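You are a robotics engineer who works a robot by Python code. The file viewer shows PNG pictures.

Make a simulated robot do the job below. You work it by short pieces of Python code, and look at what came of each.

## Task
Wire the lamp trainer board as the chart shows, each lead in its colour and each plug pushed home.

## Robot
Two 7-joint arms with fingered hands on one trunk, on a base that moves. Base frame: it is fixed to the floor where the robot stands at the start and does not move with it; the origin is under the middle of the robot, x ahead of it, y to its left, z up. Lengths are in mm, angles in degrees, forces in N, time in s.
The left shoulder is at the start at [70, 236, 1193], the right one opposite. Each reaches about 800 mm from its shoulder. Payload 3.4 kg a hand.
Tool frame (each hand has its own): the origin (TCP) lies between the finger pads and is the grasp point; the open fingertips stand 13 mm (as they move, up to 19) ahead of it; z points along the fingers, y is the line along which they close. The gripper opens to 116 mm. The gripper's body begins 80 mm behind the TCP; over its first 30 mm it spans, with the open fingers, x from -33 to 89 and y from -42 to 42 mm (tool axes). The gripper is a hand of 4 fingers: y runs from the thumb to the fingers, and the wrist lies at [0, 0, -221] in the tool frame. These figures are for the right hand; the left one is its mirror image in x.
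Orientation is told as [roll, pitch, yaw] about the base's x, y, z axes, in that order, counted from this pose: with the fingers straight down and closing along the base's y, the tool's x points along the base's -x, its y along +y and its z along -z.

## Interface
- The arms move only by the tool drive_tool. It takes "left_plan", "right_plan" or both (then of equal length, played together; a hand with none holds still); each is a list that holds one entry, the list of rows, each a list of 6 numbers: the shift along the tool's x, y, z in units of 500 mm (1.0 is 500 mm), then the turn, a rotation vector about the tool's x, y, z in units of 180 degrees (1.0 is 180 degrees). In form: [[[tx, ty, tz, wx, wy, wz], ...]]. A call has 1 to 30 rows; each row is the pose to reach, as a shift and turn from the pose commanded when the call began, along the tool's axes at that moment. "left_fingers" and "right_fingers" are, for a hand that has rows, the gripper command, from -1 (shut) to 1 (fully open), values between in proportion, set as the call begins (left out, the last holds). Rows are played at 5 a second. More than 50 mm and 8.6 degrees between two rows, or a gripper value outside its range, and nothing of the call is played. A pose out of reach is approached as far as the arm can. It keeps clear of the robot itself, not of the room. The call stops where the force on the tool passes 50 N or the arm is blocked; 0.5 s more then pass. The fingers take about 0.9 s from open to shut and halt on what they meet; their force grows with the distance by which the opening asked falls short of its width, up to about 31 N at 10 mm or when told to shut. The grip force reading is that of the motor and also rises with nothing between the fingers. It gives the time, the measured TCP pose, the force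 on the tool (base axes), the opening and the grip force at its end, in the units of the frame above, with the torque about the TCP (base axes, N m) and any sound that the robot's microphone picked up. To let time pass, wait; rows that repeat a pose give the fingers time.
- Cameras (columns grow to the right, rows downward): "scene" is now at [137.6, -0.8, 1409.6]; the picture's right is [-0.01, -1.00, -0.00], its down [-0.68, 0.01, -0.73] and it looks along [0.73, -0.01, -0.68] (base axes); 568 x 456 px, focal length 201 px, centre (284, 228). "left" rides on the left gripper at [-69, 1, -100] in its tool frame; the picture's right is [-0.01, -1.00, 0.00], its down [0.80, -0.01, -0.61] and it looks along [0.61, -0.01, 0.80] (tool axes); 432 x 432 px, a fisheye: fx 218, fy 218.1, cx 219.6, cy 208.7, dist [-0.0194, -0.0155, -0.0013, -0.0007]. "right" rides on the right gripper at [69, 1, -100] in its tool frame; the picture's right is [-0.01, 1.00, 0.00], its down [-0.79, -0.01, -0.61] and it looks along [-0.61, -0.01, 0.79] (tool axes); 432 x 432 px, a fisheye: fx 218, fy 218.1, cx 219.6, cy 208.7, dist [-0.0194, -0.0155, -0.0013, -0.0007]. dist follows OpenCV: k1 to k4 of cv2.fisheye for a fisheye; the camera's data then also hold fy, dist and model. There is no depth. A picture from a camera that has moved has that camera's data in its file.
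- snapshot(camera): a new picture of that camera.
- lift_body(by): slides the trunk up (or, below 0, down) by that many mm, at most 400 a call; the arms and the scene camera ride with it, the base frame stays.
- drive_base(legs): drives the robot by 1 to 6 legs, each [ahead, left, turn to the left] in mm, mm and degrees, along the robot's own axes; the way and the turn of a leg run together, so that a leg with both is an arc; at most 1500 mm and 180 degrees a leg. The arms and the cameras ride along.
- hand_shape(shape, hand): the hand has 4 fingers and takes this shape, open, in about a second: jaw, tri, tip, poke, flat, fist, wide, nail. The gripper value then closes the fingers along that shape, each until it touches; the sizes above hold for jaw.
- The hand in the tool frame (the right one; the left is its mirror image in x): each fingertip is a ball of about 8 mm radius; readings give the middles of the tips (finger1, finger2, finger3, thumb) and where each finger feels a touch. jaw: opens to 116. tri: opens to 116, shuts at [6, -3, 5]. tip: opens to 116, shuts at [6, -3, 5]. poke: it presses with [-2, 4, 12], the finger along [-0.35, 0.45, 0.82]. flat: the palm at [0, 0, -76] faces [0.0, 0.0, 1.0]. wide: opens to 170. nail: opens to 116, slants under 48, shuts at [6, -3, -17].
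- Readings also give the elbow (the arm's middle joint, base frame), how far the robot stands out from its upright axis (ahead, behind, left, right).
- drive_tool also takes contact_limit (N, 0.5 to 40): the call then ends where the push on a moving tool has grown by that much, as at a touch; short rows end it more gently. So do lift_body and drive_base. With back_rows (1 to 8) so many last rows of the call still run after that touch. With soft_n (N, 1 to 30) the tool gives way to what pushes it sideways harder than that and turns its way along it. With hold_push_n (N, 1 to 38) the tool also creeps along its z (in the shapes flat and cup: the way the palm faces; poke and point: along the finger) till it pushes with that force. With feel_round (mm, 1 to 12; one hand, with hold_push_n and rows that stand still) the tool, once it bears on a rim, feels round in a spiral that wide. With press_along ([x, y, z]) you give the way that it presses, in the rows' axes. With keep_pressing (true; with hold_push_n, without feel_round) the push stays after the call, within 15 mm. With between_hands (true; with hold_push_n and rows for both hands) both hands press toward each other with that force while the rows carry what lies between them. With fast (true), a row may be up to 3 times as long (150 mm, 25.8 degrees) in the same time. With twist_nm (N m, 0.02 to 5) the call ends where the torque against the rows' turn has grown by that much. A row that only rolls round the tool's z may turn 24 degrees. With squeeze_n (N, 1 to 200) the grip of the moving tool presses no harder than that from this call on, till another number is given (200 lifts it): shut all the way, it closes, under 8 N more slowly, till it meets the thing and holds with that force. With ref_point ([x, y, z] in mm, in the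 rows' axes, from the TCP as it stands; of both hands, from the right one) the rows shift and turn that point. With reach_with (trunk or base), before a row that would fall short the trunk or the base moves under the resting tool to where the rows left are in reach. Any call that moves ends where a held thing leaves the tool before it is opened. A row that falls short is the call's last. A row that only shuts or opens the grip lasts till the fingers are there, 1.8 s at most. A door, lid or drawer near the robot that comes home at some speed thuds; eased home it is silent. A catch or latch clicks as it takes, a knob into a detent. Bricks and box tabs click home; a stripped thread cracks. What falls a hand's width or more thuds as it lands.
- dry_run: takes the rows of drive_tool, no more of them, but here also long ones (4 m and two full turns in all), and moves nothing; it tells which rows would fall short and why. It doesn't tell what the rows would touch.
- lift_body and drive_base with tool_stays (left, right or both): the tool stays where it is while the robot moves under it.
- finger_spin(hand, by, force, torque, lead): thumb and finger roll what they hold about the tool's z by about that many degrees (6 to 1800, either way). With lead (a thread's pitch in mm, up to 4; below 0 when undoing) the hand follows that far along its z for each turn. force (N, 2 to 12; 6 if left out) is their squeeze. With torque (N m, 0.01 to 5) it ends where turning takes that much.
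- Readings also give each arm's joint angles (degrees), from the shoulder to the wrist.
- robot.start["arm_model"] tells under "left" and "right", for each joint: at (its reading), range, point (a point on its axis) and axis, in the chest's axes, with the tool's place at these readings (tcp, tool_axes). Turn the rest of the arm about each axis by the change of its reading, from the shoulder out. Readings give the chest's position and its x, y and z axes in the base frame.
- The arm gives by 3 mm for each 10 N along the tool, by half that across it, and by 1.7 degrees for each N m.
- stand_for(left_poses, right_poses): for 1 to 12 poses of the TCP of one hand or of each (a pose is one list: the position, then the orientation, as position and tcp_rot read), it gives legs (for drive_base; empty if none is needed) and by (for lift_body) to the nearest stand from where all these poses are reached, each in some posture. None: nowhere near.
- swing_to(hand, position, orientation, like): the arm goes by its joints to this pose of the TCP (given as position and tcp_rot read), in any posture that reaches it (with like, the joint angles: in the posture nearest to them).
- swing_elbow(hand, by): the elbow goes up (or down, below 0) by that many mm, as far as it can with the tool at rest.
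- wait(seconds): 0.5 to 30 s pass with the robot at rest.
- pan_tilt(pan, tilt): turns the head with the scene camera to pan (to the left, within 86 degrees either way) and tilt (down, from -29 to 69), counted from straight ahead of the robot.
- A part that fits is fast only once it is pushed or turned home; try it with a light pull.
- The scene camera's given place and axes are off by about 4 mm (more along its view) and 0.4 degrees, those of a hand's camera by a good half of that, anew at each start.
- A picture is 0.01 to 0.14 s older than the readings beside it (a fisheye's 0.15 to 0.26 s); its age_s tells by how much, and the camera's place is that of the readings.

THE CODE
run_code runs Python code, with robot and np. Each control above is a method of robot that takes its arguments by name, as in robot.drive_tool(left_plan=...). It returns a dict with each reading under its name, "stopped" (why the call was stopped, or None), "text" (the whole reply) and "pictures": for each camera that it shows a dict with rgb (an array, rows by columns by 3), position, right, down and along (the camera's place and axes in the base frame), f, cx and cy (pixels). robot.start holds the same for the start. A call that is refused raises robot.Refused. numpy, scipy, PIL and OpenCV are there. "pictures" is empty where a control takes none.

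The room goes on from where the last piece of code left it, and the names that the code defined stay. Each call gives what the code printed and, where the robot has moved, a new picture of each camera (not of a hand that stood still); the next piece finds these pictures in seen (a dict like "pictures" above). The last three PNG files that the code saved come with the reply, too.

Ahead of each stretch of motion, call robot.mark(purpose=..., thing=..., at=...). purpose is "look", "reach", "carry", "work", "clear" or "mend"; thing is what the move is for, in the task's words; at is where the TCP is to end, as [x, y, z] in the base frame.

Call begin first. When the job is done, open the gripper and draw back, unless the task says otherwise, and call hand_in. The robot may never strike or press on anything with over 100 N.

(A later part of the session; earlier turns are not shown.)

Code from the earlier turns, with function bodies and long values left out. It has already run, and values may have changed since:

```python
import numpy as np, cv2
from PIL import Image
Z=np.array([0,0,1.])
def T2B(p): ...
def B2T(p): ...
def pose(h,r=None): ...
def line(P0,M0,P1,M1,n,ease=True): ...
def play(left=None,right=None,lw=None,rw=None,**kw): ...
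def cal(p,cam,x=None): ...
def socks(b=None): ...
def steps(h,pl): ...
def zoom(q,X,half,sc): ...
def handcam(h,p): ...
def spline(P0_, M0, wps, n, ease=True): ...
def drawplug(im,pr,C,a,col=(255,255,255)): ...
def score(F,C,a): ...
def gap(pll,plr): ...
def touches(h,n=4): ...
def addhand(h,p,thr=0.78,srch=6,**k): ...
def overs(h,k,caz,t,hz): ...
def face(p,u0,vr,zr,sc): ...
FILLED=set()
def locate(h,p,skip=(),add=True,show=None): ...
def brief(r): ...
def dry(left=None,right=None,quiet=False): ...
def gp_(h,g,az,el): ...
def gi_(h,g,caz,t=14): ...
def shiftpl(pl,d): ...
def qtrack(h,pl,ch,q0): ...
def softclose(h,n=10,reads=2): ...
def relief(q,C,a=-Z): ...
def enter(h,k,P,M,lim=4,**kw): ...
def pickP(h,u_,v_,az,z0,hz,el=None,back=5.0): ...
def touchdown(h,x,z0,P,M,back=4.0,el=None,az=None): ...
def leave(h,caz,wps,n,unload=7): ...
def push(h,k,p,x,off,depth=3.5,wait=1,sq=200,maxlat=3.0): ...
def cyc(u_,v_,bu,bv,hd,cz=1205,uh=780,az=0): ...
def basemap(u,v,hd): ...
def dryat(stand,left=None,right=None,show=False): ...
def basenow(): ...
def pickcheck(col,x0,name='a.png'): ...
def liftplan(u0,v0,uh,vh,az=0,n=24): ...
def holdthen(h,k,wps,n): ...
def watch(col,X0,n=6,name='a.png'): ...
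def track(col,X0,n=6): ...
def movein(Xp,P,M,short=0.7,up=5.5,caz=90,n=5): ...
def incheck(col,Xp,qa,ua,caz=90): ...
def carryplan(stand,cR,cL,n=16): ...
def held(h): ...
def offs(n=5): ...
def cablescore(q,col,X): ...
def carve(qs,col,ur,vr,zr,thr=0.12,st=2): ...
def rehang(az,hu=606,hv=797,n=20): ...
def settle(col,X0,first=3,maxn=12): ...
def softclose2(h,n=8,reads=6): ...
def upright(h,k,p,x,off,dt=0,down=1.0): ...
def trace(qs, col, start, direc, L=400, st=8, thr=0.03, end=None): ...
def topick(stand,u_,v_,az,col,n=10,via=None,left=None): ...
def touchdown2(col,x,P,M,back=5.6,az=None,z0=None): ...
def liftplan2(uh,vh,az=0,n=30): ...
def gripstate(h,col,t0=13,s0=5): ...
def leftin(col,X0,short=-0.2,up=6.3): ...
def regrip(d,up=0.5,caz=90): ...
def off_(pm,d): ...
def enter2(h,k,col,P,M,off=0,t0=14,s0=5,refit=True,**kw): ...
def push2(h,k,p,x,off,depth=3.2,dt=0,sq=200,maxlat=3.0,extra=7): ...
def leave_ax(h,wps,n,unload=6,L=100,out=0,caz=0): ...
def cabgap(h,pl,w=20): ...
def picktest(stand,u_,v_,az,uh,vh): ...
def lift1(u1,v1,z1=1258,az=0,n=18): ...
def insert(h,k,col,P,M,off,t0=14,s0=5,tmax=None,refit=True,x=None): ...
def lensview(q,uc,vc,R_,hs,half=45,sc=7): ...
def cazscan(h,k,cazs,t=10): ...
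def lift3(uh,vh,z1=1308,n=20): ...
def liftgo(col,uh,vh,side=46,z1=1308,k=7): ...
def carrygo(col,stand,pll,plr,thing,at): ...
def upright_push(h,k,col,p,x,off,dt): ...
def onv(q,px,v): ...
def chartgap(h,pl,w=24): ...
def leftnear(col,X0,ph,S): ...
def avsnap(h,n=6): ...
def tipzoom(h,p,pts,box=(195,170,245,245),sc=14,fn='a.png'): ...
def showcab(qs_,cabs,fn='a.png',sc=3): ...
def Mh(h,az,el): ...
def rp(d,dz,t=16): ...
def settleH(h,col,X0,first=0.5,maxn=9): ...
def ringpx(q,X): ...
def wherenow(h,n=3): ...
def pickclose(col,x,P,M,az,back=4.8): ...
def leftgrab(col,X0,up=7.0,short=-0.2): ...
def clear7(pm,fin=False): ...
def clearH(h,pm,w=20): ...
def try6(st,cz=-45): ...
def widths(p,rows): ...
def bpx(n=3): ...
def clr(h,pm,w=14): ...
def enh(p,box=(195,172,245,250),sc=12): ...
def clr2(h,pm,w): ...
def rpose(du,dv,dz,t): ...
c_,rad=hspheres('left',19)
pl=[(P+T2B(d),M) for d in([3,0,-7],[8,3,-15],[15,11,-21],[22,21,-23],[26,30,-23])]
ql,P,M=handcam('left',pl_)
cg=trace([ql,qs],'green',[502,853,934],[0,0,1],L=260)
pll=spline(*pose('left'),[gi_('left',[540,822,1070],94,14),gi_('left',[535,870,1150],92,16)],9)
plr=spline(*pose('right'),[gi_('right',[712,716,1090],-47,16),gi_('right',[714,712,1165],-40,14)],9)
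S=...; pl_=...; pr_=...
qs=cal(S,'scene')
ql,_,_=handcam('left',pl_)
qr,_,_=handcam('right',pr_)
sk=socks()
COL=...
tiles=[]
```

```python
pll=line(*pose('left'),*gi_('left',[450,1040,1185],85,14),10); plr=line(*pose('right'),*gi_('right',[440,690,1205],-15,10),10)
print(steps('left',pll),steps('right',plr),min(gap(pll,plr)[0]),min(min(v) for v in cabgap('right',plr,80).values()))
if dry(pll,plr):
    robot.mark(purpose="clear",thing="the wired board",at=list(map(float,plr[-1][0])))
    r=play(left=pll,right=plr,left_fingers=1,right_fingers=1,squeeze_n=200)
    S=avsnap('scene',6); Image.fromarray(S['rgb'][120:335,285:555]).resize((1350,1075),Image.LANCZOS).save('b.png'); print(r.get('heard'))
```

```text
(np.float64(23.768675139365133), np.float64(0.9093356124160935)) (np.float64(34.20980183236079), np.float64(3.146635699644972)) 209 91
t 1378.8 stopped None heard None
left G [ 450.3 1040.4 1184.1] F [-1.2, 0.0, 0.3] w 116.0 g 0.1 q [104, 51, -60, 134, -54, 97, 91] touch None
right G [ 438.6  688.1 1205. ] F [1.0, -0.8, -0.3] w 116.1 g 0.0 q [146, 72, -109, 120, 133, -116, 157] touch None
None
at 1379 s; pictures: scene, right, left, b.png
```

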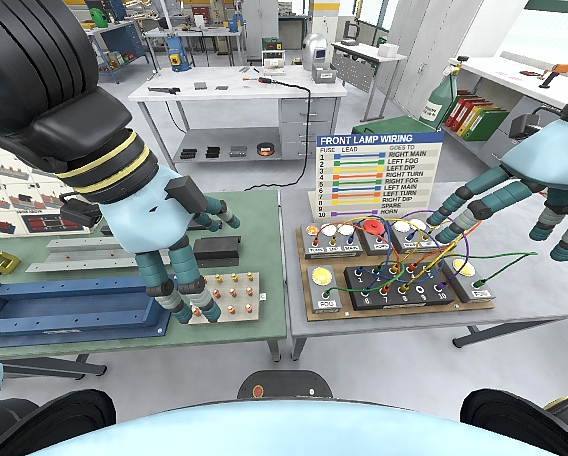

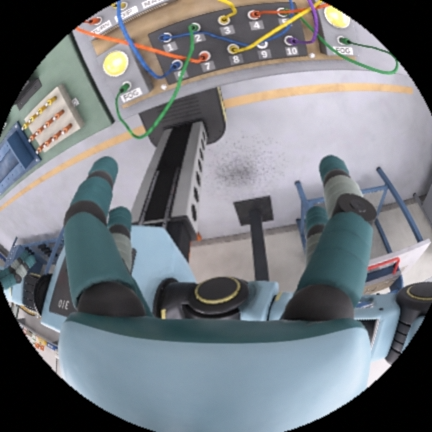

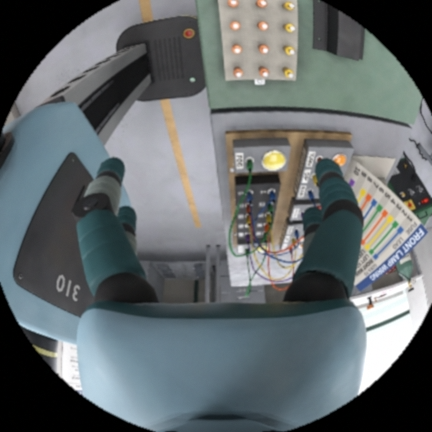

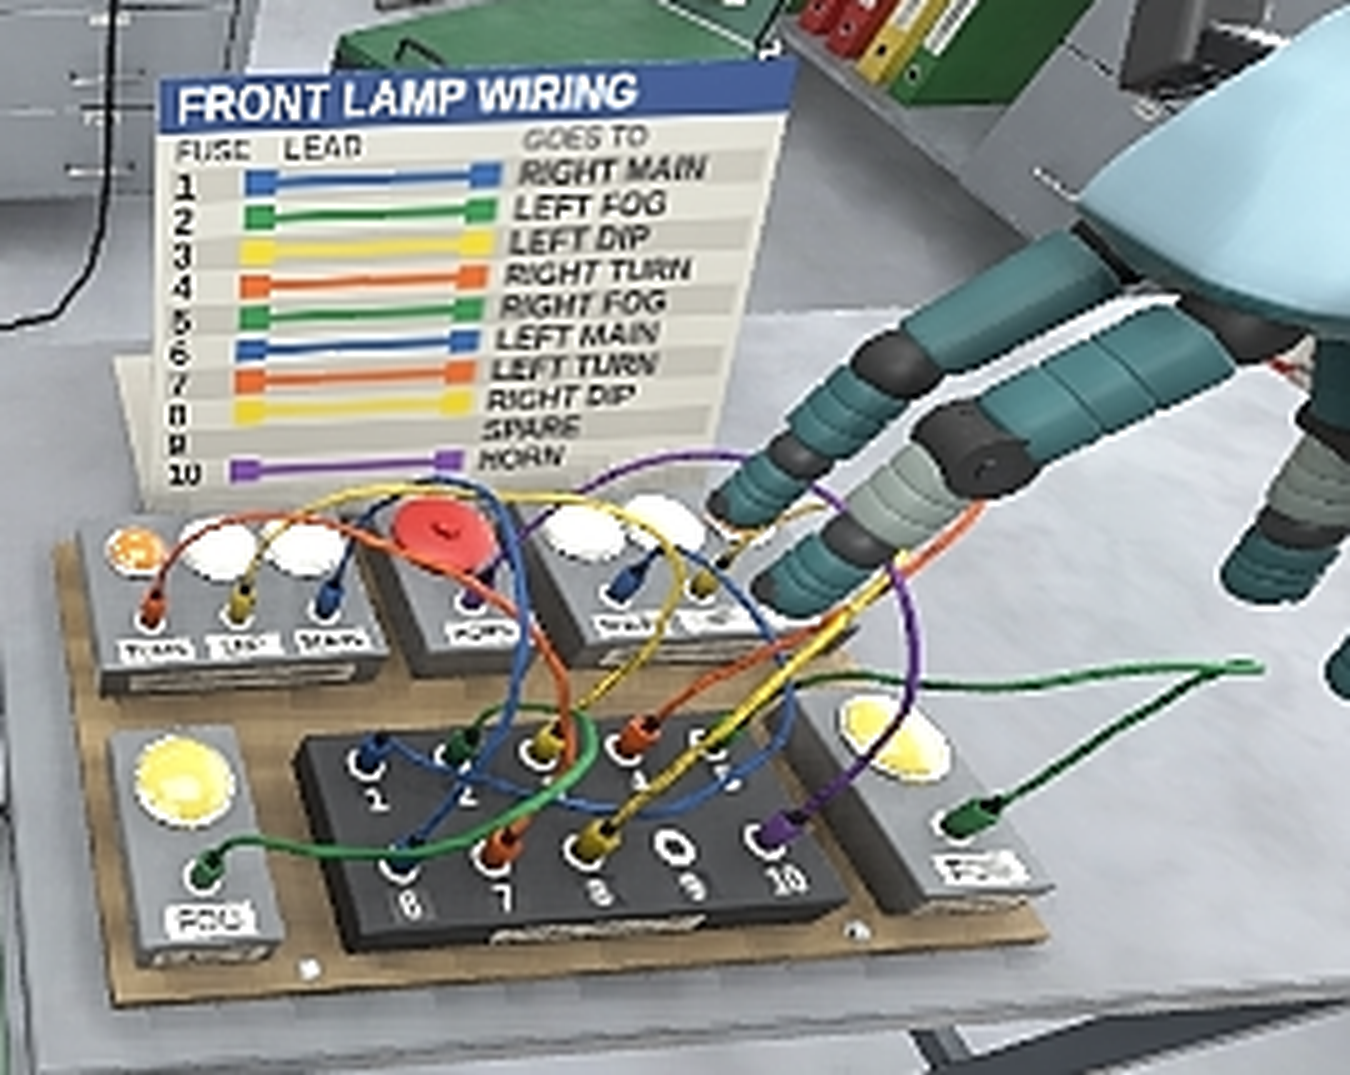

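```python
from PIL import Image
r = robot.snapshot(camera="scene")
p = r["pictures"]["scene"]
im = Image.fromarray(p["rgb"])
im.resize((im.width*2, im.height*2), Image.LANCZOS).save("final_scene.png")
print(r["text"][:1500])
for c in ("left","right"):
    q = robot.snapshot(camera=c)["pictures"][c]
    i2 = Image.fromarray(q["rgb"])
    i2.resize((i2.width*2, i2.height*2), Image.LANCZOS).save(f"final_{c}.png")
```

```text
taken
at 1379 s; pictures: final_scene.png, final_left.png, final_right.png
```

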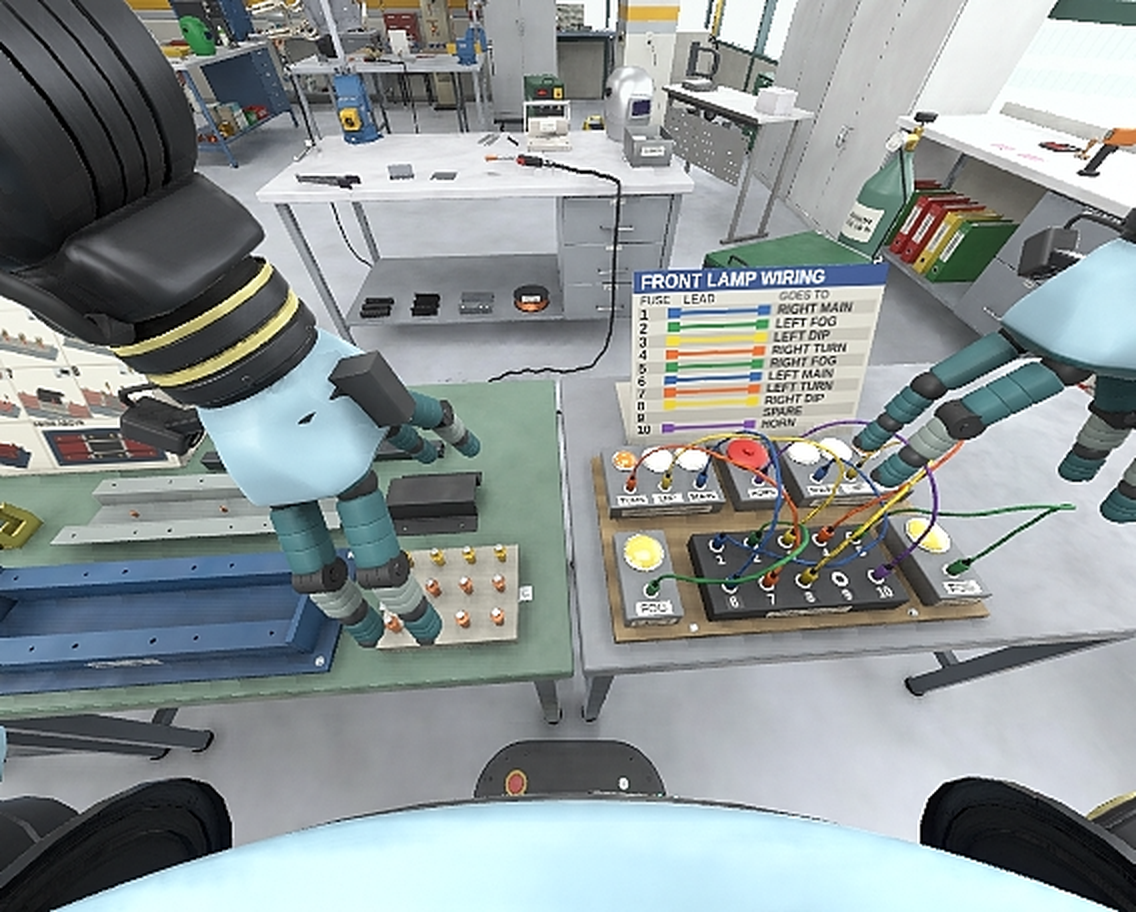

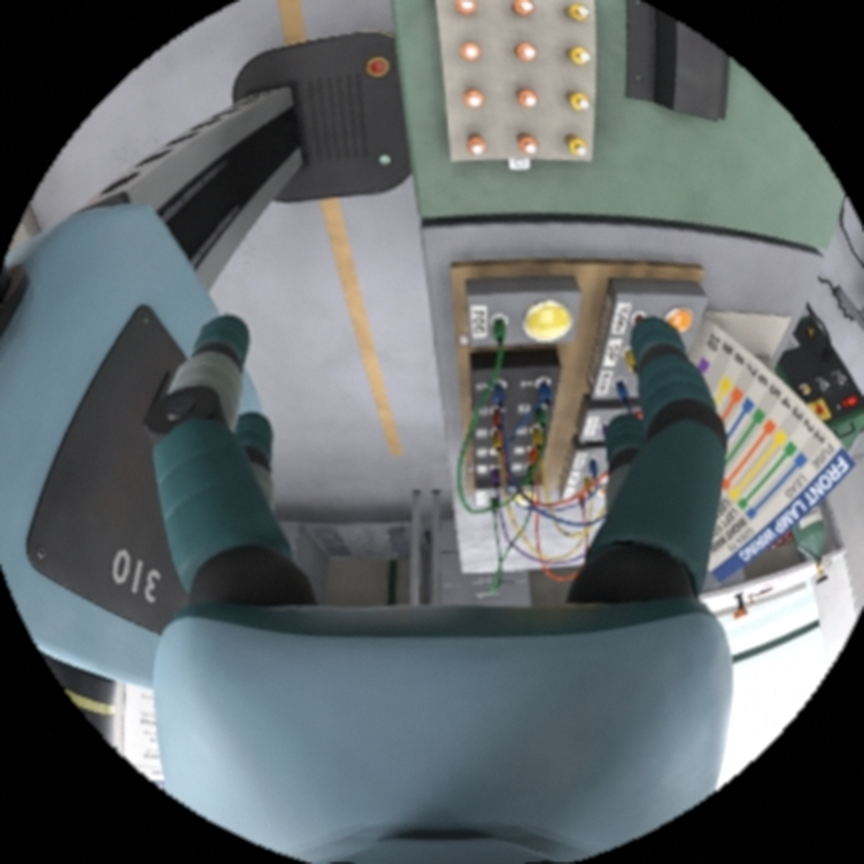

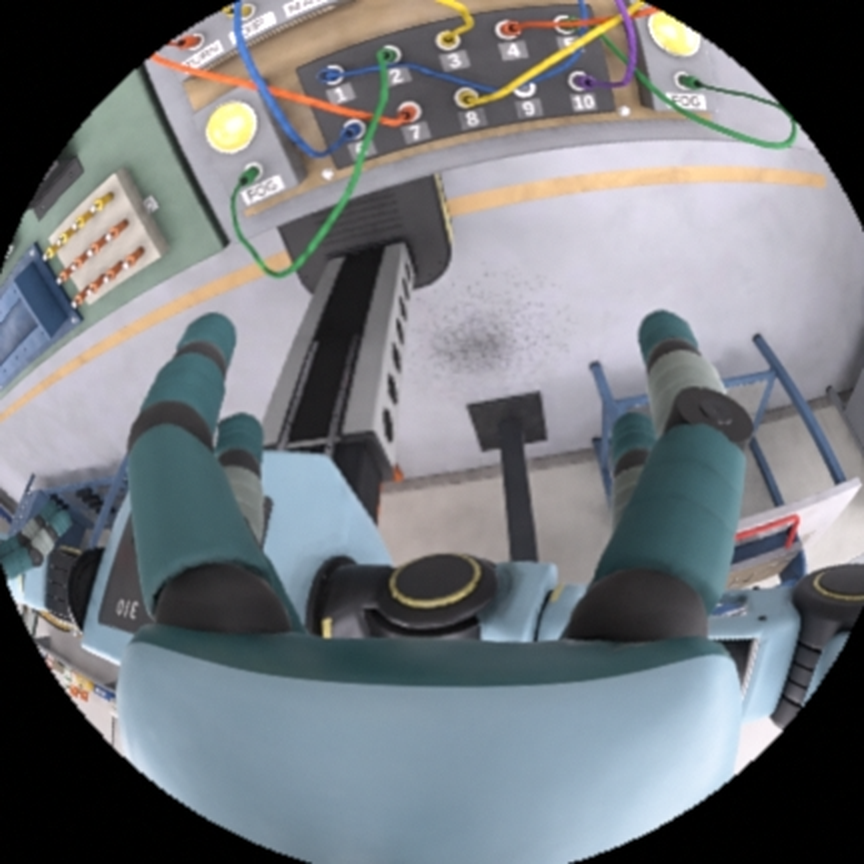

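Request:
hand_in()

```text
Handed in.
```

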